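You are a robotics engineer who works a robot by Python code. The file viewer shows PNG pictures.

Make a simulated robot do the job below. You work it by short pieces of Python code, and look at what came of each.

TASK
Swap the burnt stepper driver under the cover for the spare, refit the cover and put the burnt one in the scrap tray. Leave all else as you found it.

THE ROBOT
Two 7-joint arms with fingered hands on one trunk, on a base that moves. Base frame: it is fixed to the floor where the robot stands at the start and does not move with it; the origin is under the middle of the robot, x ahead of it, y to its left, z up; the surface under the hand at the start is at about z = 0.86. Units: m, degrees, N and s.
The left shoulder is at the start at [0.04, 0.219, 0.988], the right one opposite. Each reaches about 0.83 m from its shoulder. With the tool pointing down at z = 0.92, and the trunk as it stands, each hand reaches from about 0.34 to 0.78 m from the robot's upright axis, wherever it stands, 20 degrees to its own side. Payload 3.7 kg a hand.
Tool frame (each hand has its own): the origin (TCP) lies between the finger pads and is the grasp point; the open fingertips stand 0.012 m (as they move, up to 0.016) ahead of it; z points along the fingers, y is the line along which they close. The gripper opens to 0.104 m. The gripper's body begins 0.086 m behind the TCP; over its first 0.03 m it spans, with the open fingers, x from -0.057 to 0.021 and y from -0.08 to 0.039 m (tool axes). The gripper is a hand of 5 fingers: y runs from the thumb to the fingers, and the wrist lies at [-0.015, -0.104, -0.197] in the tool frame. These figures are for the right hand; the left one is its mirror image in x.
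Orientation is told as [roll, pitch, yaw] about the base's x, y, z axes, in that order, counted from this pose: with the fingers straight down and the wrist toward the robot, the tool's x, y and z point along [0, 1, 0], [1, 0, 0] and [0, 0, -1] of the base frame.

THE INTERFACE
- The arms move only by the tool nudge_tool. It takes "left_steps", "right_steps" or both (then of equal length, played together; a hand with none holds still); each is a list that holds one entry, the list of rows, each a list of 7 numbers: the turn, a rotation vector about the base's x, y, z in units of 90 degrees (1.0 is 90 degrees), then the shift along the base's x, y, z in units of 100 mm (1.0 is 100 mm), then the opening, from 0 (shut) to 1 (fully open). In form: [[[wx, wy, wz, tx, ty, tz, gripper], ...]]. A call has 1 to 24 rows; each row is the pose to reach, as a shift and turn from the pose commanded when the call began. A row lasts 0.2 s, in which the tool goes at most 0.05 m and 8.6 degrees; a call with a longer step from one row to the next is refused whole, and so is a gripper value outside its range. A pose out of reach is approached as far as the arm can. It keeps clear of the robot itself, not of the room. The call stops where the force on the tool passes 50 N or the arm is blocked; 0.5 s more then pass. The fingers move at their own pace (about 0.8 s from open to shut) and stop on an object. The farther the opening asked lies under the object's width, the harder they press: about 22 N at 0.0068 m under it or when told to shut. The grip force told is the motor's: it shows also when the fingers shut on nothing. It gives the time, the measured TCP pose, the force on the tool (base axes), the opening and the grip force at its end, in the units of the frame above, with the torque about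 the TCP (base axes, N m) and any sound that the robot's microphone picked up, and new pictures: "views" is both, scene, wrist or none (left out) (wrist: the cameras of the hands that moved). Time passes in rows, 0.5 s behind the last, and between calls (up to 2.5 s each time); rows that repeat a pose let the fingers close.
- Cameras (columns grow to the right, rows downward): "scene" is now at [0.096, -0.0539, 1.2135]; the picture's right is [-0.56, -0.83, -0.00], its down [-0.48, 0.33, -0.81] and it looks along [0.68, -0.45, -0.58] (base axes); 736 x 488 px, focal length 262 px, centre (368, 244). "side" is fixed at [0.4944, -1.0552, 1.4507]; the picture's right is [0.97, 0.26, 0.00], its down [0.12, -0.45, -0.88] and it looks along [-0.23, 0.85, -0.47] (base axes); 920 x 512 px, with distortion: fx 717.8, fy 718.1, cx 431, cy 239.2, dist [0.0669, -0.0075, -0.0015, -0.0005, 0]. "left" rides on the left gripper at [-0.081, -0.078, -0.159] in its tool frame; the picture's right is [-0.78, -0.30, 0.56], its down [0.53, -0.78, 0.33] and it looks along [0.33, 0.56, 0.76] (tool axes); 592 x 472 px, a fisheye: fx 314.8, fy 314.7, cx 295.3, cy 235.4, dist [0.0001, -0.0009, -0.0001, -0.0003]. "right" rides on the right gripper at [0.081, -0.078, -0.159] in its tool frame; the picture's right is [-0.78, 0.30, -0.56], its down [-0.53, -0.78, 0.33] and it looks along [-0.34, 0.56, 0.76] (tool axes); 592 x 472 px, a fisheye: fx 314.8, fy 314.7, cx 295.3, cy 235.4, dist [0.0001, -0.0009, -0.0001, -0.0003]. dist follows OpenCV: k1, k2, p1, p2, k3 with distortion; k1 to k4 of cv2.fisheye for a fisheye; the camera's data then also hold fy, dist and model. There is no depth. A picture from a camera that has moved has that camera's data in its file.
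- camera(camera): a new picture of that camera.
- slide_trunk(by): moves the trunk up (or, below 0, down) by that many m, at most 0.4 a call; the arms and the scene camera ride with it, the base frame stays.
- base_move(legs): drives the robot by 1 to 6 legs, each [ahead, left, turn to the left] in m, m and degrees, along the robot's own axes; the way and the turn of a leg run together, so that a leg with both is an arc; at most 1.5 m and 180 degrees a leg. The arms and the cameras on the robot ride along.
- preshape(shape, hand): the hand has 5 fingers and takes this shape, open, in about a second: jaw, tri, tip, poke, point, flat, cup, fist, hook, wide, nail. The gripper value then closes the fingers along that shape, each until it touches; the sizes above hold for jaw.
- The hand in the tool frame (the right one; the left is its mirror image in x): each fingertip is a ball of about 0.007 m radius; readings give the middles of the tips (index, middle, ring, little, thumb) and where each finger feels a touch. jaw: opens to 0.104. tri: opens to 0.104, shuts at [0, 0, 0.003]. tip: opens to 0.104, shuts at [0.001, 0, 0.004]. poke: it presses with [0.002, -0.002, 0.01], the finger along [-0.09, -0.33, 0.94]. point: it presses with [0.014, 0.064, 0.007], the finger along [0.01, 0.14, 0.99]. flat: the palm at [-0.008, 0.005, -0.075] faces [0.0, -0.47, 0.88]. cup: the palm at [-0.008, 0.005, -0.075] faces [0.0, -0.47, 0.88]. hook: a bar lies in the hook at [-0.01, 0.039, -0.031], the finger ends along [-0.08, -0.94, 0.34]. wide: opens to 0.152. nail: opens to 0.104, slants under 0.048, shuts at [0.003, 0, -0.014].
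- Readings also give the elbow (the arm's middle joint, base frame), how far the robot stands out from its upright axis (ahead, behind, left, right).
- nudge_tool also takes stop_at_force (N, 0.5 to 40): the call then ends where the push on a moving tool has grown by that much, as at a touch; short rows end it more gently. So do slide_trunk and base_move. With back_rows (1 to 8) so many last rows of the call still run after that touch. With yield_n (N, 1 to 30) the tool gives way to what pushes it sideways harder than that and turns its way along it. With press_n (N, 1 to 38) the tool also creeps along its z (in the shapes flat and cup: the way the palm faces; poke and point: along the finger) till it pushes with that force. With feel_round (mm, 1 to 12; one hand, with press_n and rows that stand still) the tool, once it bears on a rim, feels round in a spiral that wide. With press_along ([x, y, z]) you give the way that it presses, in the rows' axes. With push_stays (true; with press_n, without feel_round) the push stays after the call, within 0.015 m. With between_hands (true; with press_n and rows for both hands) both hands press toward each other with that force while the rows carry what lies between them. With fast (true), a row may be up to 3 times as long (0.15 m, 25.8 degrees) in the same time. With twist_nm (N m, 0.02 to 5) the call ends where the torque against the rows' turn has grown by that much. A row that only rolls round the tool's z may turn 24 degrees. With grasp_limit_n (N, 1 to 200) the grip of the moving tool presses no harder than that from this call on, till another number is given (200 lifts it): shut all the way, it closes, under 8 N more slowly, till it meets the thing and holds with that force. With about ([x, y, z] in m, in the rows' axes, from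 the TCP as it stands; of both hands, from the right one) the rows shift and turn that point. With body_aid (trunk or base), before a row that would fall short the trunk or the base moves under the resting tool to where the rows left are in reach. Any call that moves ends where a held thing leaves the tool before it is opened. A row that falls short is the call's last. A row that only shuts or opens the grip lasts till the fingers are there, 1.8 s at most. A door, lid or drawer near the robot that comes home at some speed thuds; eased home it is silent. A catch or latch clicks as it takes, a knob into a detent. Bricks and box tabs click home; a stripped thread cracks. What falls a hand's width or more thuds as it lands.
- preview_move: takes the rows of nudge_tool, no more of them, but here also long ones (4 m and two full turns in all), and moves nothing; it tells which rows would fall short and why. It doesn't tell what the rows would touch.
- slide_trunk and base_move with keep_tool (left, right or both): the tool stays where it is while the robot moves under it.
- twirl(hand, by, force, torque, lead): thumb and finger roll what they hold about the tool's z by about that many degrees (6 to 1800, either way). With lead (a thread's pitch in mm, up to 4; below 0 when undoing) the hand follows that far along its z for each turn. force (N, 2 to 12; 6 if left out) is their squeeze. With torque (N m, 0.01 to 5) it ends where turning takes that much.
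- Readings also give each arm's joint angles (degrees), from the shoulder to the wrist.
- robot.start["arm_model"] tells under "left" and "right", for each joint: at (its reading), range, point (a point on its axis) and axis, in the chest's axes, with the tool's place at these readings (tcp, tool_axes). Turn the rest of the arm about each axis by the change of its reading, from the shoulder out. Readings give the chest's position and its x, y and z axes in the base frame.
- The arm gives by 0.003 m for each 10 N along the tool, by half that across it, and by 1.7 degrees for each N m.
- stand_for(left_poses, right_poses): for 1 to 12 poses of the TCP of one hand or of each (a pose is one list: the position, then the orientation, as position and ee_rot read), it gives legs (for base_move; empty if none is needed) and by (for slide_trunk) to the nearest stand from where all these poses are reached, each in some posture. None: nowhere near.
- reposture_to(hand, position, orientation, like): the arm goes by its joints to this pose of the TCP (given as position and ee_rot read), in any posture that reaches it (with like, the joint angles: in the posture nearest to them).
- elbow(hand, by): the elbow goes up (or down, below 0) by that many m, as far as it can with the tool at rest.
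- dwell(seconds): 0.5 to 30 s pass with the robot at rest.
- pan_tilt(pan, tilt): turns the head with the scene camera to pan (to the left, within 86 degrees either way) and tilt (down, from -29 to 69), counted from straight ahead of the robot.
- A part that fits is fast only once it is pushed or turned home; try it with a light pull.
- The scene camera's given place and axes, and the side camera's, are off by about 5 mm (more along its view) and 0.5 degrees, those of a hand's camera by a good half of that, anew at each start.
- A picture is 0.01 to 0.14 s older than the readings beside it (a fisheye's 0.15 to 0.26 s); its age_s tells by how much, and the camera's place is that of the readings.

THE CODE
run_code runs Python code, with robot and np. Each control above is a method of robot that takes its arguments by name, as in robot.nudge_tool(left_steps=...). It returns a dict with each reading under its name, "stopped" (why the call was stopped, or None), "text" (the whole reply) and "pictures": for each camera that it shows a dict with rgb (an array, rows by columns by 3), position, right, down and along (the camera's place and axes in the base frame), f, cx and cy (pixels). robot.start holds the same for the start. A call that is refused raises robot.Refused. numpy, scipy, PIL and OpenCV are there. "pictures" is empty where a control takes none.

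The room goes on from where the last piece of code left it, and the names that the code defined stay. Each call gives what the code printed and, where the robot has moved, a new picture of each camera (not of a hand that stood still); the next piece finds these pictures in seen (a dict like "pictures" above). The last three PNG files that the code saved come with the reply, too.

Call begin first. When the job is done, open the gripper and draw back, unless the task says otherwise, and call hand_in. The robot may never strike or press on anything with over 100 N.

Request:
begin()

```text
The code runs in /workdir/runs/start0.
clock: 0.0
left_position: [0.4845, -0.0714, 1.0949]
left_ee_rot: [0.1, 0.0, 0.0]
left_contact_force: [0.4, -0.1, -0.5]
left_torque: [0.0, -0.01, 0.02]
left_opening: 0.1035
left_gripper_force: 0.0
left_shape: jaw
left_fingertips: [[-0.0061, 0.0581, 0.0024], [0.0115, 0.0583, 0.0054], [0.0275, 0.0603, -0.0006], [0.0427, 0.0566, -0.0198], [0.0001, -0.0594, 0.0024]]
left_joint angles: [110.9, -5.7, -54.4, 66.9, 57.9, -115.2, 60.1]
left_elbow: [0.3293, 0.1727, 1.1098]
right_position: [0.3194, -0.4603, 1.0321]
right_ee_rot: [0.2, 0.0, 0.2]
right_contact_force: [0.6, -0.5, -0.1]
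right_torque: [0.0, 0.03, 0.01]
right_opening: 0.1036
right_gripper_force: 0.0
right_shape: jaw
right_fingertips: [[0.0066, 0.0579, 0.0027], [-0.0103, 0.0585, 0.0034], [-0.0284, 0.0594, 0.0001], [-0.0429, 0.0575, -0.0189], [0.0001, -0.0584, 0.0016]]
right_joint angles: [9.9, 88.3, 45.5, 107.7, 94.2, -107.9, 17.2]
right_elbow: [0.0561, -0.5358, 0.9928]
trunk travel left (down, up): [-0.225, 0.246]
robot x, y, heading: [-0.0008, 0.0013, 0.0]
stands out: [0.56, 0.428, 0.276, 0.598]
chest position: [-0.0001, -0.0024, 0.9881]
chest axes: [[1.0, 0.0, -0.0006], [0.0, 1.0, 0.0026], [0.0006, -0.0026, 1.0]]
head pan, tilt: [-34.0, 35.4]
at 0 s; pictures: scene, right, left, side
```

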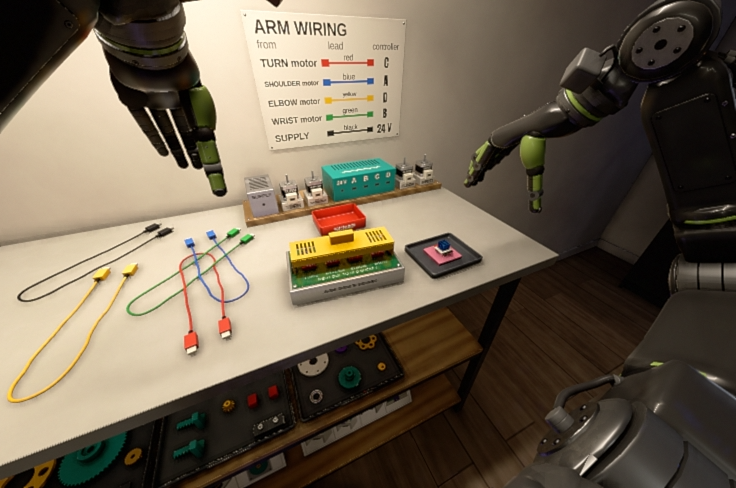

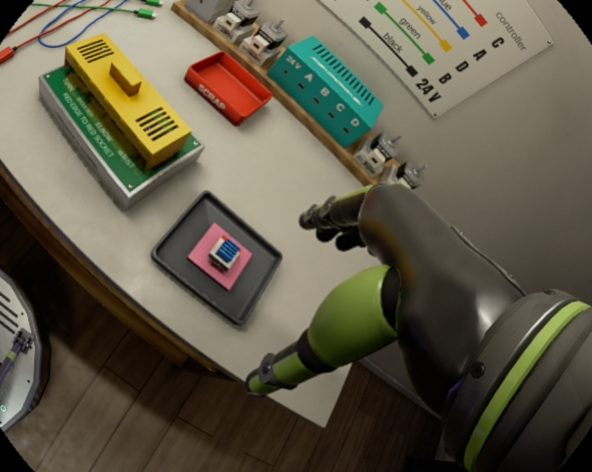

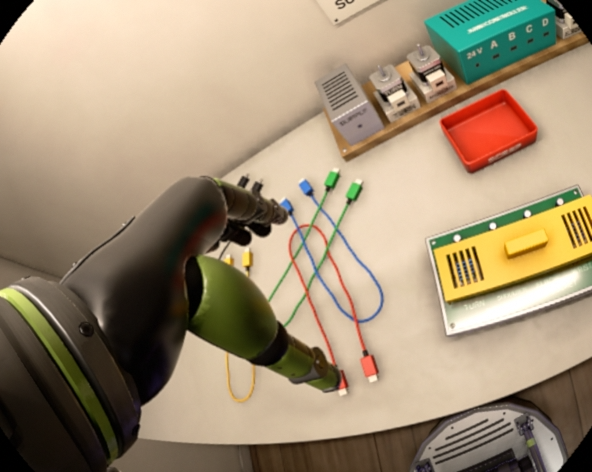

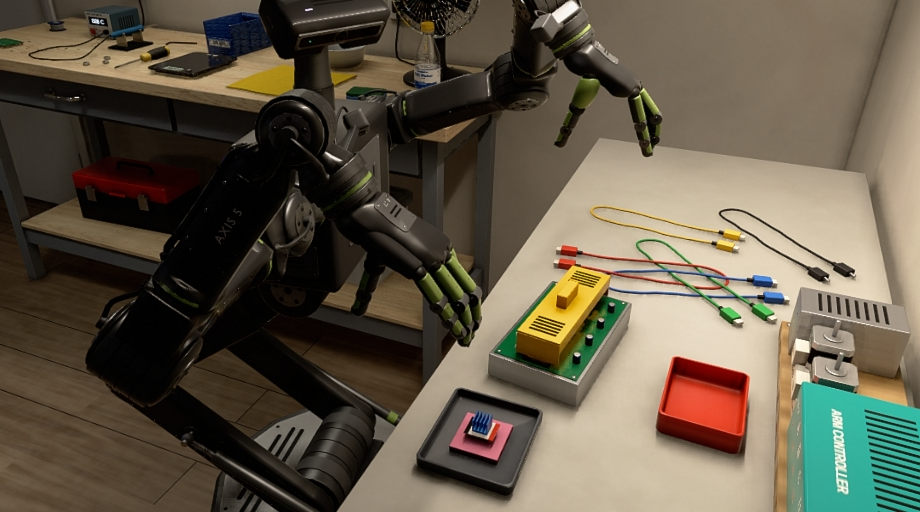

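```python
import numpy as np, cv2
from PIL import Image
print(robot.start.keys())
P=robot.start['pictures']
for k,v in P.items():
    print(k,{a:(b if a!='rgb' else b.shape) for a,b in v.items()})
print(robot.start['arm_model'])
def crop(p,x0,y0,x1,y1,s,name):
    rgb=p['rgb'] if isinstance(p,dict) else p
    im=Image.fromarray(rgb).crop((x0,y0,x1,y1)).resize((int((x1-x0)*s),int((y1-y0)*s)),Image.BICUBIC)
    im.save(name)
crop(P['scene'],270,190,500,320,5,'a.png')
crop(P['side'],400,250,780,510,3.5,'b.png')
crop(P['right'],20,20,320,340,3.5,'c.png')
```

```text
dict_keys(['stopped', 'text', 'clock', 'left_position', 'left_ee_rot', 'left_contact_force', 'left_torque', 'left_opening', 'left_gripper_force', 'left_shape', 'left_fingertips', 'left_joint angles', 'left_elbow', 'right_position', 'right_ee_rot', 'right_contact_force', 'right_torque', 'right_opening', 'right_gripper_force', 'right_shape', 'right_fingertips', 'right_joint angles', 'right_elbow', 'trunk travel left (down, up)', 'robot x, y, heading', 'stands out', 'chest position', 'chest axes', 'head pan, tilt', 'pictures', 'arm_model'])
scene {'position': array([ 0.096 , -0.0539,  1.2135]), 'right': array([-0.5593, -0.8289, -0.0018]), 'down': array([-0.4812,  0.3264, -0.8136]), 'along': array([ 0.675 , -0.4542, -0.5814]), 'f': 262.5, 'cx': 368.0, 'cy': 244.0, 'age_s': 0.087, 'rgb': (488, 736, 3)}
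right {'position': array([ 0.2412, -0.3798,  1.1914]), 'right': array([ 0.2965, -0.7763,  0.5563]), 'down': array([-0.777 , -0.5348, -0.3322]), 'along': array([ 0.5553, -0.3337, -0.7618]), 'f': 314.8, 'cx': 295.3, 'cy': 235.4, 'fy': 314.7, 'dist': array([ 0.0001, -0.0009, -0.0001, -0.0003]), 'model': 'fisheye', 'age_s': 0.17, 'rgb': (472, 592, 3)}
left {'position': array([ 0.4062, -0.1529,  1.2549]), 'right': array([-0.2964, -0.7756, -0.5573]), 'down': array([-0.7772,  0.535 , -0.3313]), 'along': array([ 0.555 ,  0.3349, -0.7614]), 'f': 314.8, 'cx': 295.3, 'cy': 235.4, 'fy': 314.7, 'dist': array([ 0.0001, -0.0009, -0.0001, -0.0003]), 'model': 'fisheye', 'age_s': 0.23, 'rgb': (472, 592, 3)}
side {'position': array([ 0.4944, -1.0552,  1.4507]), 'right': array([0.9656, 0.26  , 0.    ]), 'down': array([ 0.1219, -0.4528, -0.8833]), 'along': array([-0.2296,  0.8529, -0.4689]), 'f': 717.8, 'cx': 431.0, 'cy': 239.2, 'fy': 718.1, 'dist': array([ 0.0669, -0.0075, -0.0015, -0.0005,  0.    ]), 'model': 'radial', 'age_s': 0.102, 'rgb': (512, 920, 3)}
{'left': {'at': [110.93, -5.67, -54.39, 66.93, 57.87, -115.24, 60.09], 'range': [[-66.0, 170.0], [-23.0, 147.0], [-147.0, 147.0], [2.0, 144.0], [-164.0, 164.0], [-115.0, 115.0], [-172.0, 172.0]], 'point': [[0.0394, 0.1532, 0.0002], [0.0394, 0.2217, 0.0], [0.1278, 0.2124, 0.0339], [0.3285, 0.1745, 0.1234], [0.3575, 0.1058, 0.1835], [0.3781, -0.0498, 0.3061], [0.4112, -0.05, 0.2621]], 'axis': [[0.0, -1.0, 0.0026], [-0.3577, 0.0024, 0.9338], [-0.9293, 0.0979, -0.3562], [0.2371, -0.5814, -0.7783], [-0.1034, 0.7815, -0.6153], [-0.6919, -0.501, -0.5199], [-0.6022, 0.0032, 0.7983]], 'slides': [False, False, False, False, False, False, False], 'tcp': [0.4827, -0.0656, 0.1089], 'tool_axes': [[-0.0003, 1.0, -0.0042], [1.0, 0.0003, 0.0005], [0.0005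, -0.0042, -1.0]]}, 'right': {'at': [9.92, 88.28, 45.47, 107.72, 94.2, -107.94, 17.24], 'range': [[-66.0, 170.0], [-23.0, 147.0], [-147.0, 147.0], [2.0, 144.0], [-164.0, 164.0], [-115.0, 115.0], [-172.0, 172.0]], 'point': [[0.0394, -0.1481, 0.001], [0.0394, -0.2166, 0.0012], [0.0399, -0.3117, -0.0014], [0.0524, -0.5341, 0.0091], [0.1065, -0.5264, 0.0878], [0.2138, -0.4695, 0.2456], [0.2469, -0.4697, 0.2017]], 'axis': [[0.0, -1.0, 0.0026], [-0.985, -0.0004, -0.1728], [0.0052, -0.9996, -0.0269], [-0.8233, -0.0195, 0.5672], [0.5391, 0.2859, 0.7923], [0.2375, -0.9541, 0.1827], [0.6027, -0.0028, -0.7979]], 'slides': [False, False, False, False, False, False, False], 'tcp': [0.3184, -0.4552, 0.0484], 'tool_axes': [[-0.0011, 1.0, -0.0043], [1.0, 0.0011, 0.0011], [0.0011, -0.0043, -1.0]]}}
at 0 s; pictures: a.png, b.png, c.png
```

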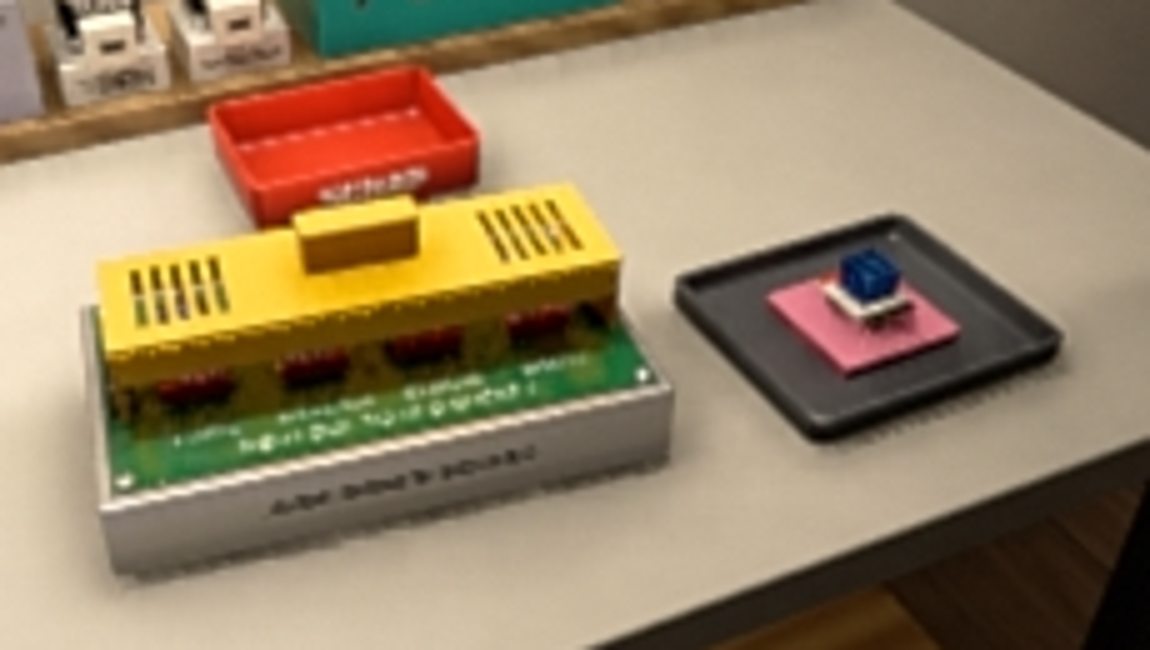

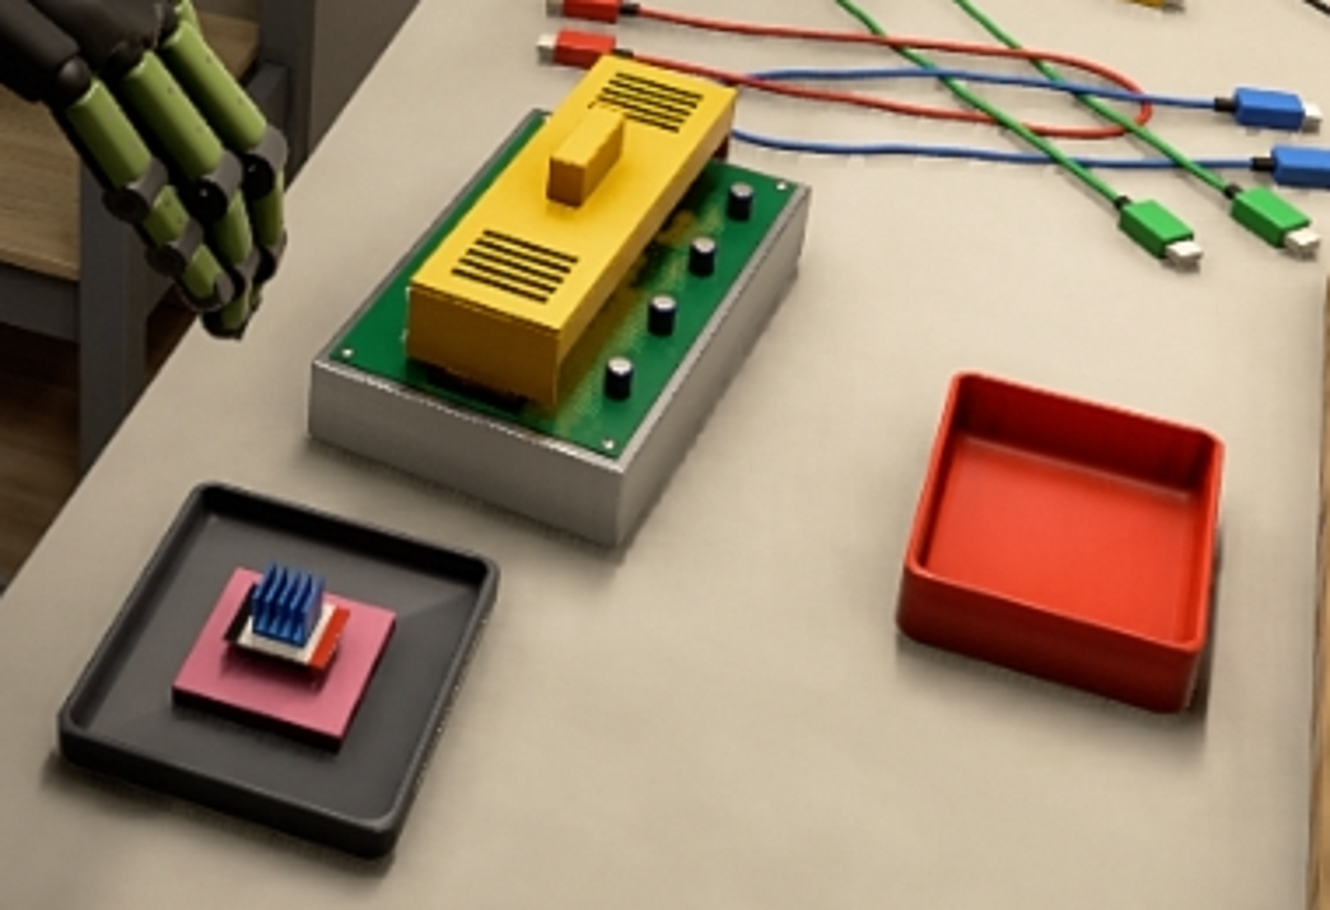

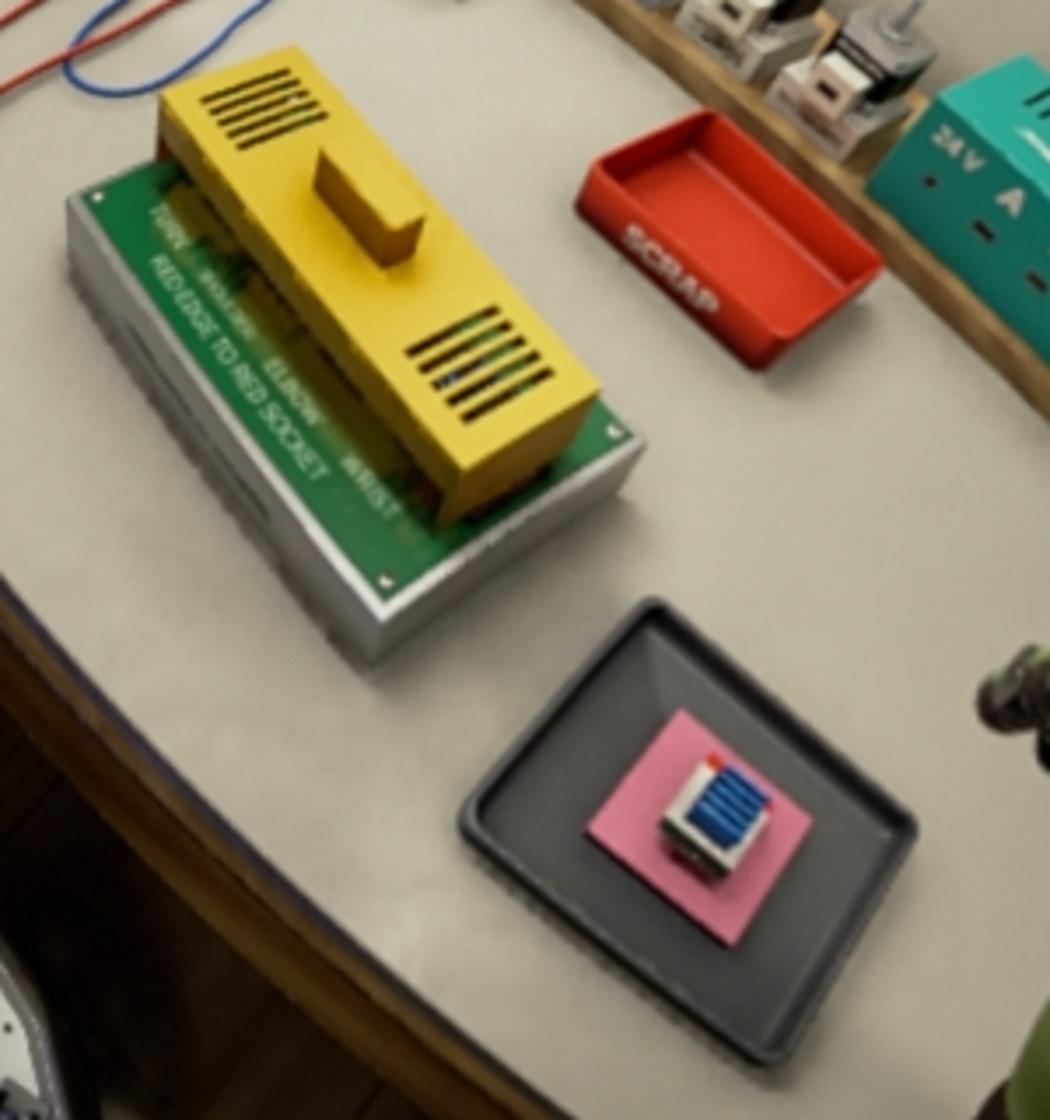

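```python
from scipy.spatial.transform import Rotation as Rot
from scipy.optimize import least_squares
def Kof(p): return np.array([[p['f'],0,p['cx']],[0,p.get('fy',p['f']),p['cy']],[0,0,1.]])
def Rof(p): return np.array([p['right'],p['down'],p['along']]).T
def ray(p,u,v):
    pt=np.array([[[u,v]]],float)
    if p.get('model')=='fisheye': n=cv2.fisheye.undistortPoints(pt,Kof(p),np.array(p['dist']))[0,0]
    elif 'dist' in p: n=cv2.undistortPoints(pt,Kof(p),np.array(p['dist']))[0,0]
    else: n=np.array([(u-p['cx'])/p['f'],(v-p['cy'])/p['f']])
    d=Rof(p)@np.array([n[0],n[1],1]); return np.array(p['position']),d/np.linalg.norm(d)
def proj(p,X):
    X=np.atleast_2d(np.array(X,float)); c=(X-p['position'])@Rof(p)
    if p.get('model')=='fisheye':
        r=np.hypot(c[:,0],c[:,1]); th=np.arctan2(r,c[:,2]); k=p['dist']
        td=th*(1+k[0]*th**2+k[1]*th**4+k[2]*th**6+k[3]*th**8)
        return np.c_[p['cx']+p['f']*td*c[:,0]/r,p['cy']+p['fy']*td*c[:,1]/r]
    d=np.array(p.get('dist',np.zeros(5)),float)
    return cv2.projectPoints(c,np.zeros(3),np.zeros(3),Kof(p),d)[0][:,0]
def onz(p,u,v,z):
    o,d=ray(p,u,v); return o+d*(z-o[2])/d[2]
def tri(*obs):
    A=np.zeros((3,3));b=np.zeros(3);rs=[]
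    for p,u,v in obs:
        o,d=ray(p,u,v);M=np.eye(3)-np.outer(d,d);A+=M;b+=M@o;rs.append((o,M))
    X=np.linalg.solve(A,b)
    return X,[round(float(np.linalg.norm(M@(X-o)))*1000,1) for o,M in rs]
np.set_printoptions(precision=4,suppress=True,linewidth=160)
P0=P
def A(x,y): return (P0['scene'],270+x/5-.5,190+y/5-.5)
def B(x,y): return (P0['side'],400+x/3.5-.5,250+y/3.5-.5)
def C(x,y): return (P0['right'],20+x/3.5-.5,20+y/3.5-.5)
print('cover near right',tri(A(620,255),B(410,287),C(463,472)))
print('cover far right',tri(A(572,183),B(558,330),C(602,388)))
print('cover near left',tri(A(105,353),B(603,55),C(160,95)))
print('cover far left',tri(A(97,262),B(738,88),C(295,45)))
print('box near right',tri(A(672,385),B(313,362),C(382,620)))
print('box near right bottom',tri(A(668,460),B(308,436),C(372,665)))
print('box far right',tri(B(622,470),C(647,440)))
print('box near left',tri(A(100,510),B(537,110),C(68,200)))
print('handle top near right',tri(A(417,212),B(549,158),C(393,232)))
print('handle top far right',tri(B(583,168),C(424,208)))
print('handle top near left',tri(A(298,230),C(322,150)))
print('spare top',tri(A(870,262),B(290,588),C(732,805)))
print('foam',tri(A(960,325),B(174,688),C(733,945)))
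print('foam',tri(A(768,293),C(681,708),B(397,612)))
print('scrap',tri(A(478,135),B(905,560),C(765,345)))
print('scrap',tri(A(425,66),B(1200,650),C(884,262)))
print('scrap',tri(A(210,108),B(1222,435),C(712,110)))
```

```text
cover near right (array([ 0.4082, -0.3221,  0.9329]), [2.9, 1.8, 3.6])
cover far right (array([ 0.4601, -0.3372,  0.9343]), [4.0, 1.6, 3.6])
cover near left (array([ 0.4602, -0.1415,  0.9329]), [3.5, 3.6, 5.4])
cover far left (array([ 0.513 , -0.1574,  0.9342]), [3.4, 2.9, 4.3])
box near right (array([ 0.3751, -0.3225,  0.8932]), [4.0, 2.2, 5.0])
box near right bottom (array([ 0.3744, -0.3219,  0.858 ]), [6.1, 2.7, 7.1])
box far right (array([ 0.4871, -0.357 ,  0.8981]), [1.1, 1.1])
box near left (array([ 0.4341, -0.1217,  0.8909]), [3.3, 3.4, 5.2])
handle top near right (array([ 0.4484, -0.259 ,  0.9537]), [3.1, 2.4, 3.8])
handle top far right (array([ 0.4601, -0.2648,  0.9584]), [1.5, 1.5])
handle top near left (array([ 0.4678, -0.2179,  0.9477]), [0.8, 0.8])
spare top (array([ 0.3887, -0.4423,  0.8942]), [3.9, 1.2, 3.3])
foam (array([ 0.3577, -0.4687,  0.8689]), [4.7, 0.9, 4.6])
foam (array([ 0.4205, -0.417 ,  0.8696]), [4.7, 4.1, 1.1])
scrap (array([ 0.5772, -0.3681,  0.887 ]), [0.9, 2.5, 2.4])
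scrap (array([ 0.6639, -0.3875,  0.888 ]), [4.6, 2.7, 2.0])
scrap (array([ 0.6851, -0.2727,  0.887 ]), [3.2, 2.4, 2.9])
at 0 s; pictures: none, as the robot has not moved
```

```python
R0=np.array([[0,1,0],[1,0,0],[0,0,-1.]]).T
def Rrpy(rpy): return Rot.from_euler('xyz',rpy,degrees=True).as_matrix()@R0
def rpyR(R): return Rot.from_matrix(R@R0.T).as_euler('xyz',degrees=True)
S={'last':robot.start}
G={'left':1.0,'right':1.0}
def upd(r):
    if 'left_position' in r: S['last']=r
    return r
def pose(h,r=None):
    r=r or S['last']; return np.array(r[h+'_position'],float),Rrpy(r[h+'_ee_rot'])
def rows_to(h,pos,rpy=None,g=None,step=0.03,dstep=7.,hold=0,minrows=1):
    p,R=pose(h); pos=p if pos is None else np.array(pos,float)
    Rt=R if rpy is None else (np.array(rpy) if np.ndim(rpy)==2 else Rrpy(rpy))
    w=Rot.from_matrix(Rt@R.T).as_rotvec(degrees=True); d=pos-p
    n=int(max(minrows,np.ceil(np.linalg.norm(d)/step),np.ceil(np.linalg.norm(w)/dstep)))
    g=G[h] if g is None else g
    rows=[[*(w*i/n/90),*(d*i/n*10),g] for i in range(1,n+1)]
    rows+= [rows[-1]]*hold
    return [[float(x) for x in r] for r in rows]
def show(h,r=None):
    r=r or S['last']
    print(h,'pos',r[h+'_position'],'rot',r[h+'_ee_rot'],'F',r[h+'_contact_force'],'T',r[h+'_torque'],'open',r[h+'_opening'],'gf',r[h+'_gripper_force'],'stop',r['stopped'])
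def go(h,pos,rpy=None,g=None,step=0.03,dstep=7.,hold=0,minrows=1,quiet=False,**kw):
    while True:
        rows=rows_to(h,pos,rpy,g,step,dstep,hold,minrows)
        if g is not None: G[h]=g
        more=len(rows)>24
        r=upd(robot.nudge_tool(**{h+'_steps':[rows[:24]]},**kw))
        if not more or r['stopped']: break
    if not quiet: show(h,r)
    return r
def rel(h,d=(0,0,0),w=(0,0,0),g=None,n=1,hold=0,quiet=False,**kw):
    if g is not None: G[h]=g
    d=np.array(d,float);w=np.array(w,float)
    rows=[[float(x) for x in [*(w*i/n/90),*(d*i/n*10),G[h]]] for i in range(1,n+1)]
    rows+=[rows[-1]]*hold
    r=upd(robot.nudge_tool(**{h+'_steps':[rows]},**kw))
    if not quiet: show(h,r)
    return r
def prev(h,pos,rpy):
    rows=rows_to(h,pos,rpy,step=0.1,dstep=20)
    r=robot.preview_move(**{h+'_steps':[rows]}); print(h,pos,rpy,r['text']); return r
prev('left',[0.46,-0.24,1.02],[0,0,-16]);
prev('left',[0.46,-0.24,0.945],[0,0,-16]);
prev('right',[0.46,-0.24,0.945],[0,0,-16]);
prev('right',[0.46,-0.24,0.92],[0,0,74]);
prev('right',[0.46,-0.24,0.92],[0,0,-106]);
prev('right',[0.39,-0.44,0.89],[0,0,-106]);
prev('right',[0.39,-0.44,0.89],[0,0,74]);
prev('right',[0.39,-0.44,0.89],[0,0,160]);
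prev('right',[0.39,-0.44,0.89],[0,0,-20]);
```

```text
left [0.46, -0.24, 1.02] [0, 0, -16] left hand would fall short: row 2 (row 2: the arm would meet the robot's body; short by 0.016 m and 1.0 degrees; the last pose is in reach with the trunk moved by 0.05 m; with body_aid the robot looks for a place from which the rows are in reach)
left fingertips at the last pose, as now bent (base frame): [[0.513, -0.26, 1.018], [0.518, -0.244, 1.017], [0.524, -0.228, 1.021], [0.525, -0.213, 1.04], [0.402, -0.222, 1.019]]
left [0.46, -0.24, 0.945] [0, 0, -16] every row is in reach
left fingertips at the last pose, as now bent (base frame): [[0.513, -0.26, 0.943], [0.518, -0.244, 0.942], [0.524, -0.228, 0.946], [0.525, -0.213, 0.965], [0.402, -0.222, 0.944]]
right [0.46, -0.24, 0.945] [0, 0, -16] every row is in reach
right fingertips at the last pose, as now bent (base frame): [[0.517, -0.25, 0.944], [0.513, -0.266, 0.943], [0.509, -0.282, 0.947], [0.503, -0.296, 0.966], [0.403, -0.223, 0.945]]
right [0.46, -0.24, 0.92] [0, 0, 74] every row is in reach
right fingertips at the last pose, as now bent (base frame): [[0.47, -0.182, 0.919], [0.487, -0.186, 0.918], [0.503, -0.19, 0.922], [0.517, -0.196, 0.941], [0.443, -0.296, 0.92]]
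right [0.46, -0.24, 0.92] [0, 0, -106] right hand would fall short: row 6 (row 6: joint 2, 6 at its end (1 is at the shoulder); short by 0.023 m and 9.0 degrees; another posture of the arm reaches the last pose; with body_aid the robot looks for a place from which the rows are in reach)
right fingertips at the last pose, as now bent (base frame): [[0.449, -0.297, 0.919], [0.433, -0.293, 0.918], [0.416, -0.288, 0.922], [0.403, -0.282, 0.941], [0.476, -0.182, 0.92]]
right [0.39, -0.44, 0.89] [0, 0, -106] every row is in reach
right fingertips at the last pose, as now bent (base frame): [[0.379, -0.497, 0.889], [0.363, -0.493, 0.888], [0.346, -0.488, 0.892], [0.333, -0.482, 0.911], [0.406, -0.382, 0.89]]
right [0.39, -0.44, 0.89] [0, 0, 74] every row is in reach
right fingertips at the last pose, as now bent (base frame): [[0.4, -0.382, 0.889], [0.417, -0.386, 0.888], [0.433, -0.39, 0.892], [0.447, -0.396, 0.911], [0.373, -0.496, 0.89]]
right [0.39, -0.44, 0.89] [0, 0, 160] every row is in reach
right fingertips at the last pose, as now bent (base frame): [[0.333, -0.425, 0.889], [0.338, -0.409, 0.888], [0.344, -0.393, 0.892], [0.351, -0.379, 0.911], [0.445, -0.459, 0.89]]
right [0.39, -0.44, 0.89] [0, 0, -20] every row is in reach
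right fingertips at the last pose, as now bent (base frame): [[0.446, -0.454, 0.889], [0.441, -0.47, 0.888], [0.435, -0.486, 0.892], [0.428, -0.499, 0.911], [0.334, -0.419, 0.89]]
at 0 s; pictures: scene, side
```

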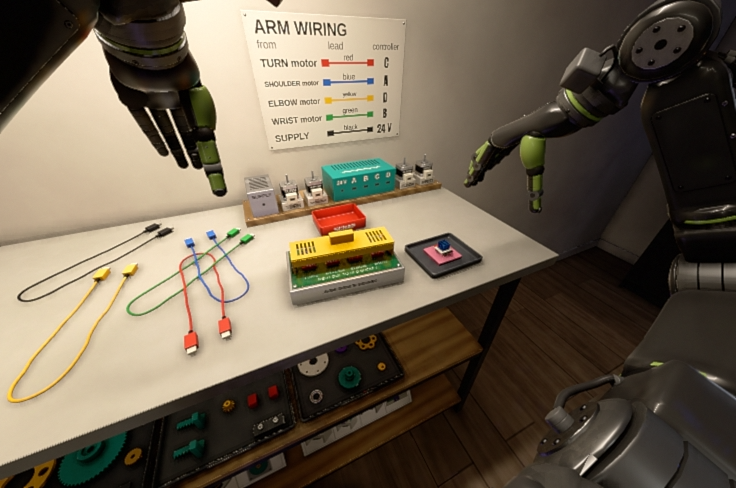

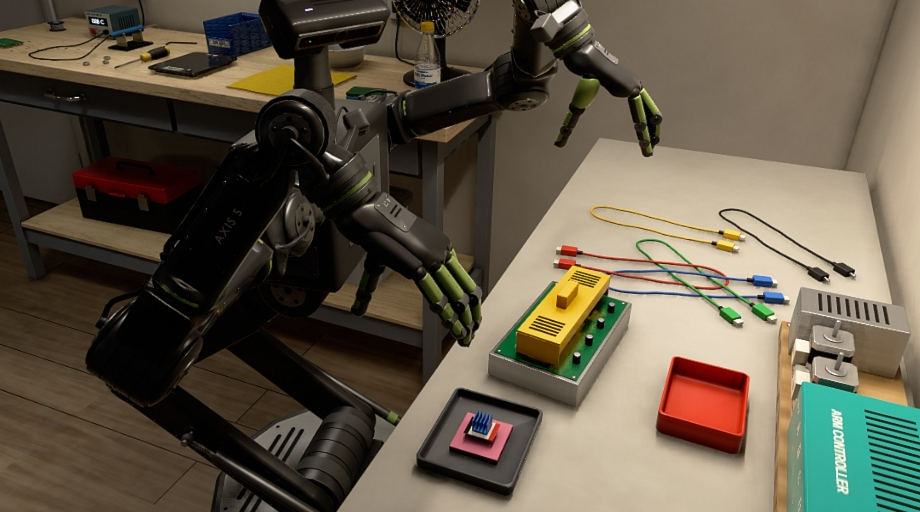

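```python
r=upd(robot.slide_trunk(by=0.13)); print(r['text'])
prev('left',[0.46,-0.24,1.02],[0,0,-16]);
prev('left',[0.46,-0.24,0.945],[0,0,-16]);
prev('right',[0.46,-0.24,0.92],[0,0,-106]);
prev('right',[0.46,-0.24,0.92],[0,0,74]);
prev('right',[0.39,-0.44,0.89],[0,0,160]);
prev('right',[0.39,-0.44,0.89],[0,0,-106]);
```

```text
clock: 2.1
left_position: [0.4849, -0.0718, 1.2238]
left_ee_rot: [0.1, 0.1, 0.0]
left_contact_force: [-0.4, 0.1, 0.2]
left_torque: [0.01, 0.0, 0.02]
left_opening: 0.1035
left_gripper_force: 0.0
left_shape: jaw
left_fingertips: [[-0.0061, 0.0581, 0.0024], [0.0115, 0.0583, 0.0054], [0.0275, 0.0603, -0.0006], [0.0427, 0.0566, -0.0198], [0.0001, -0.0594, 0.0024]]
left_joint angles: [111.0, -5.6, -54.4, 66.9, 57.9, -115.3, 60.1]
left_elbow: [0.3285, 0.1695, 1.2391]
right_position: [0.3205, -0.4607, 1.1615]
right_ee_rot: [0.2, 0.1, 0.2]
right_contact_force: [-0.1, 0.2, -0.1]
right_torque: [0.02, -0.02, -0.01]
right_opening: 0.1036
right_gripper_force: 0.1
right_shape: jaw
right_fingertips: [[0.0066, 0.0579, 0.0027], [-0.0103, 0.0585, 0.0034], [-0.0284, 0.0594, 0.0001], [-0.0429, 0.0575, -0.0189], [0.0001, -0.0584, 0.0016]]
right_joint angles: [10.7, 88.2, 44.7, 107.7, 94.2, -108.1, 17.2]
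right_elbow: [0.0521, -0.5387, 1.1223]
trunk travel left (down, up): [-0.355, 0.116]
robot x, y, heading: [-0.0008, 0.0013, 0.0]
stands out: [0.561, 0.372, 0.275, 0.599]
chest position: [0.0006, -0.0024, 1.1167]
chest axes: [[1.0, 0.0, -0.0012], [0.0, 1.0, 0.0027], [0.0012, -0.0027, 1.0]]
head pan, tilt: [-34.0, 35.4]
left [0.46, -0.24, 1.02] [0, 0, -16] every row is in reach
left fingertips at the last pose, as now bent (base frame): [[0.512, -0.26, 1.019], [0.518, -0.244, 1.018], [0.524, -0.228, 1.022], [0.525, -0.213, 1.041], [0.402, -0.222, 1.02]]
left [0.46, -0.24, 0.945] [0, 0, -16] every row is in reach
left fingertips at the last pose, as now bent (base frame): [[0.512, -0.26, 0.944], [0.518, -0.244, 0.943], [0.524, -0.228, 0.947], [0.525, -0.213, 0.966], [0.402, -0.222, 0.945]]
right [0.46, -0.24, 0.92] [0, 0, -106] right hand would fall short: row 6 (row 6: joint 1, 2 at its end (1 is at the shoulder); short by 0.02 m and 6.0 degrees; another posture of the arm reaches the last pose; with body_aid the robot looks for a place from which the rows are in reach)
right fingertips at the last pose, as now bent (base frame): [[0.448, -0.296, 0.919], [0.432, -0.292, 0.918], [0.415, -0.288, 0.922], [0.402, -0.282, 0.941], [0.475, -0.182, 0.92]]
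right [0.46, -0.24, 0.92] [0, 0, 74] every row is in reach
right fingertips at the last pose, as now bent (base frame): [[0.469, -0.181, 0.919], [0.486, -0.185, 0.918], [0.502, -0.19, 0.922], [0.516, -0.196, 0.941], [0.442, -0.295, 0.92]]
right [0.39, -0.44, 0.89] [0, 0, 160] every row is in reach
right fingertips at the last pose, as now bent (base frame): [[0.332, -0.424, 0.889], [0.337, -0.408, 0.888], [0.343, -0.392, 0.892], [0.35, -0.379, 0.911], [0.444, -0.459, 0.89]]
right [0.39, -0.44, 0.89] [0, 0, -106] every row is in reach
right fingertips at the last pose, as now bent (base frame): [[0.378, -0.496, 0.889], [0.362, -0.492, 0.888], [0.345, -0.488, 0.892], [0.332, -0.482, 0.911], [0.405, -0.382, 0.89]]
at 2 s; pictures: scene, right, left, side
```

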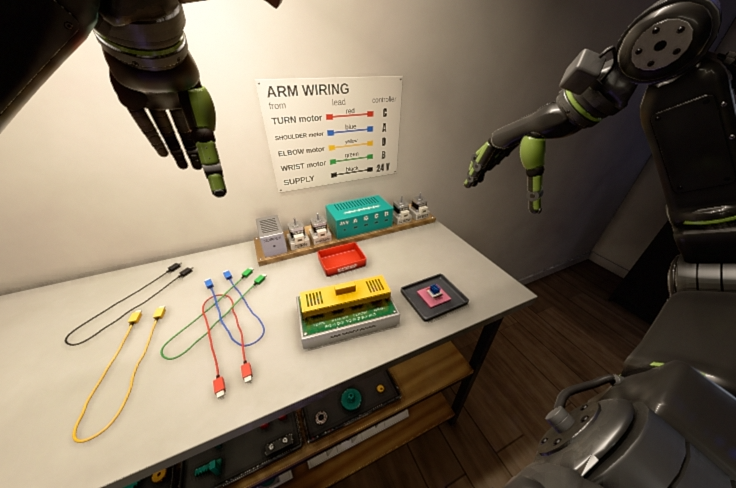

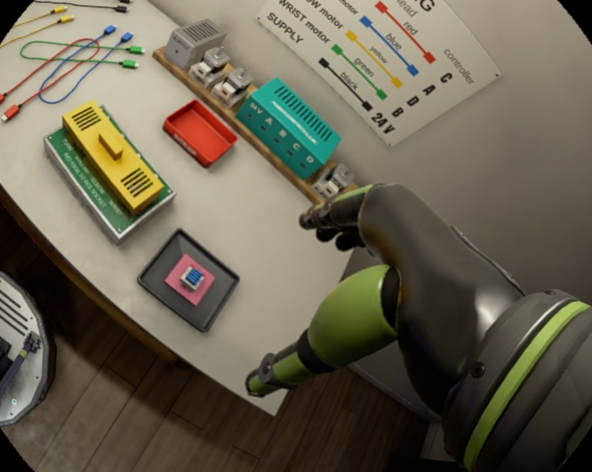

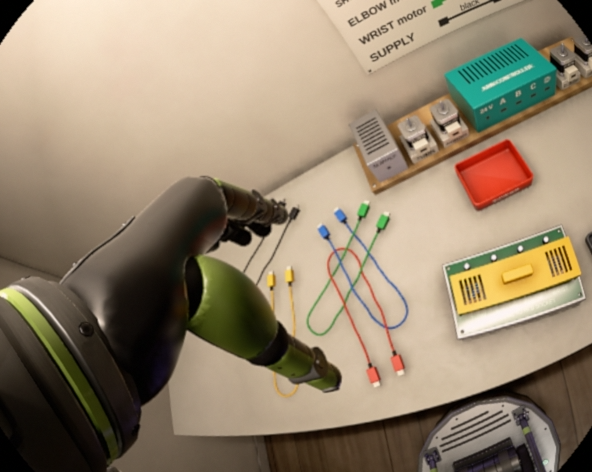

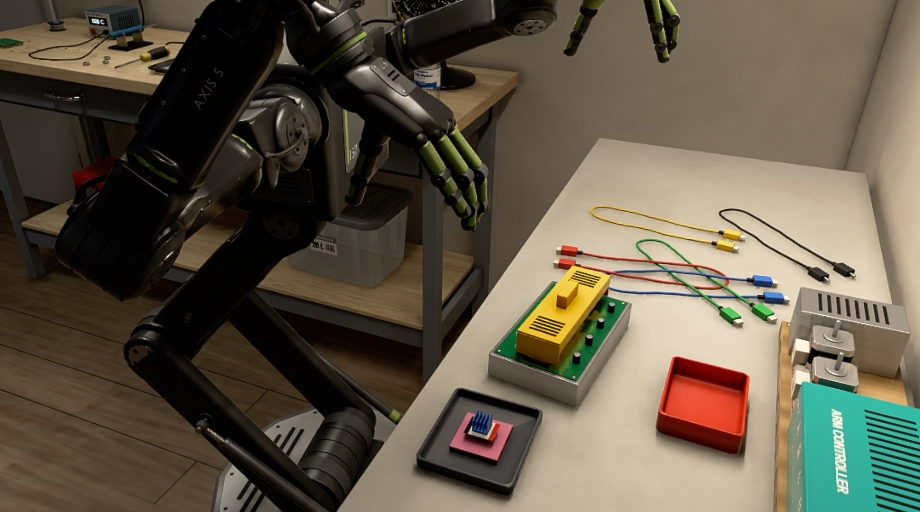

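```python
P1=dict(seen)
go('right',[0.32,-0.52,1.14],[0,0,0])
go('left',[0.46,-0.20,1.10],[0,0,-16])
Lh1=robot.camera(camera='left')['pictures']['left']
r=upd(robot.preshape(shape='tri',hand='left')); print(r['left_fingertips'])
r=go('left',[0.46,-0.24,1.02],[0,0,-16],g=0.5,hold=3)
print(r['text'])
```

```text
right pos [0.3183, -0.5181, 1.1407] rot [0.2, 0.1, 0.2] F [-0.2, -0.2, -0.5] T [-0.01, 0.0, -0.01] open 0.1036 gf 0.1 stop None
left pos [0.4608, -0.1992, 1.1006] rot [0.1, -0.1, -15.8] F [-0.2, 0.2, 0.2] T [0.0, 0.0, 0.02] open 0.1035 gf 0.0 stop None
[[-0.008, 0.0581, 0.0026], [0.009, 0.0588, 0.0049], [0.0245, -0.0077, -0.0523], [0.0359, -0.0086, -0.0546], [0.0001, -0.0594, 0.0024]]
left pos [0.458, -0.2401, 1.018] rot [-0.3, 0.1, -16.3] F [0.5, -0.1, 0.0] T [0.0, -0.03, -0.01] open 0.0512 gf 0.0 stop None
clock: 8.9
left_position: [0.458, -0.2401, 1.018]
left_ee_rot: [-0.3, 0.1, -16.3]
left_contact_force: [0.5, -0.1, 0.0]
left_mean force: [-0.04, -0.16, 0.12]
left_torque: [0.0, -0.03, -0.01]
left_opening: 0.0512
left_gripper_force: 0.0
left_shape: tri
left_fingertips: [[-0.0092, 0.0331, 0.0043], [0.0088, 0.0332, 0.003], [0.0255, -0.0071, -0.0552], [0.0366, -0.0087, -0.0621], [0.0, -0.0343, 0.0028]]
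left_joint angles: [110.0, -18.8, -93.6, 66.8, 76.3, -75.5, 73.6]
left_elbow: [0.3183, 0.0979, 1.2193]
right_position: [0.3173, -0.5174, 1.1409]
right_ee_rot: [0.2, 0.1, 0.2]
right_contact_force: [0.7, -0.2, 0.3]
right_mean force: [-0.25, 0.0, -0.2]
right_torque: [0.01, -0.03, 0.02]
right_opening: 0.1036
right_gripper_force: 0.0
right_shape: jaw
right_fingertips: [[0.0066, 0.0579, 0.0027], [-0.0103, 0.0585, 0.0034], [-0.0284, 0.0594, 0.0001], [-0.0429, 0.0575, -0.0189], [0.0001, -0.0584, 0.0016]]
right_joint angles: [11.7, 81.5, 46.5, 101.3, 86.2, -112.0, 5.4]
right_elbow: [0.0594, -0.5366, 1.0896]
left joints allow a turn about the tool's z of: [90.0, -10.0]
trunk travel left (down, up): [-0.355, 0.116]
robot x, y, heading: [-0.0008, 0.0013, 0.0]
stands out: [0.528, 0.37, 0.284, 0.598]
chest position: [0.0001, -0.0041, 1.1191]
chest axes: [[1.0, 0.0, -0.001], [0.0, 1.0, 0.0033], [0.001, -0.0033, 1.0]]
head pan, tilt: [-34.0, 35.4]
at 9 s; pictures: scene, right, left, side
```

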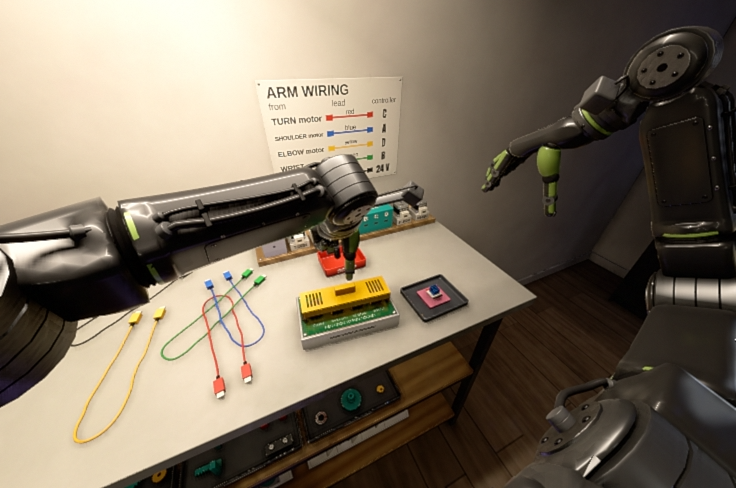

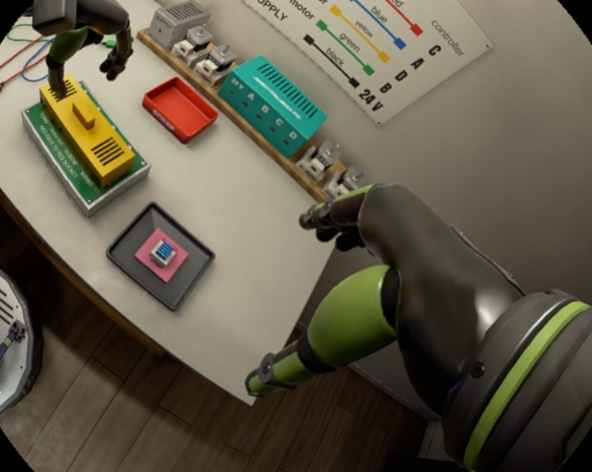

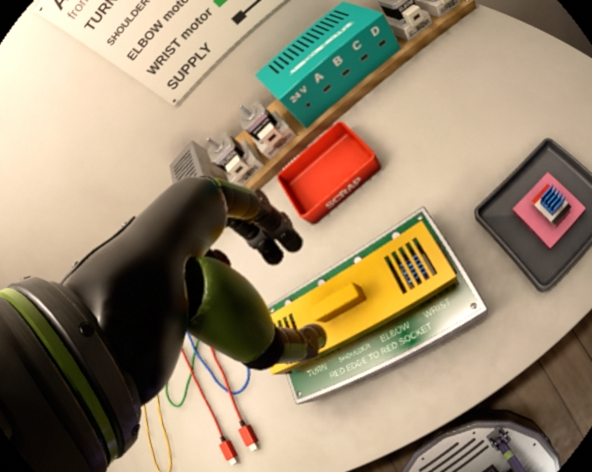

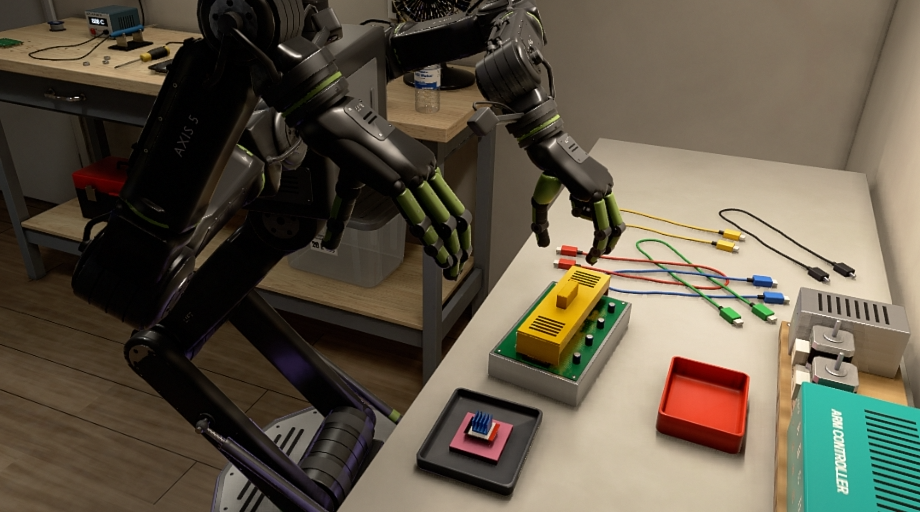

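```python
P2=dict(seen)
from PIL import ImageDraw
def gcrop(p,x0,y0,x1,y1,s,name,pts=None,grid=10,gamma=1.0,lines=None):
    rgb=p['rgb']
    if gamma!=1: rgb=(255*(rgb/255.)**gamma).astype(np.uint8)
    im=Image.fromarray(rgb).crop((x0,y0,x1,y1)).resize((int((x1-x0)*s),int((y1-y0)*s)),Image.BICUBIC)
    d=ImageDraw.Draw(im)
    if grid:
        for x in range((x0//grid+1)*grid,x1,grid):
            X=(x-x0+.5)*s; d.line([X,0,X,6],fill=(0,255,255)); d.text((X+2,6),str(x),fill=(0,255,255))
        for y in range((y0//grid+1)*grid,y1,grid):
            Y=(y-y0+.5)*s; d.line([0,Y,6,Y],fill=(0,255,255)); d.text((8,Y-5),str(y),fill=(0,255,255))
    if pts is not None:
        for u,v in proj(p,pts):
            X=(u-x0+.5)*s;Y=(v-y0+.5)*s
            d.line([X-4,Y,X+4,Y],fill=(255,0,255));d.line([X,Y-4,X,Y+4],fill=(255,0,255))
    if lines is not None:
        for a,b in lines:
            q=proj(p,np.linspace(a,b,12)); q=(q-[x0,y0]+.5)*s
            d.line([tuple(t) for t in q],fill=(255,0,255))
    if name: im.save(name)
    return im
def px(x0,y0,s): return lambda p,x,y:(p,x0+x/s-.5,y0+y/s-.5)
gcrop(P2['left'],250,190,510,420,5,'a.png',grid=20)
gcrop(Lh1,300,220,560,450,5,'b.png',grid=20)
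gcrop(P0['left'],410,170,592,350,6,'c.png',grid=20)
```

```text
at 9 s; pictures: a.png, b.png, c.png
```

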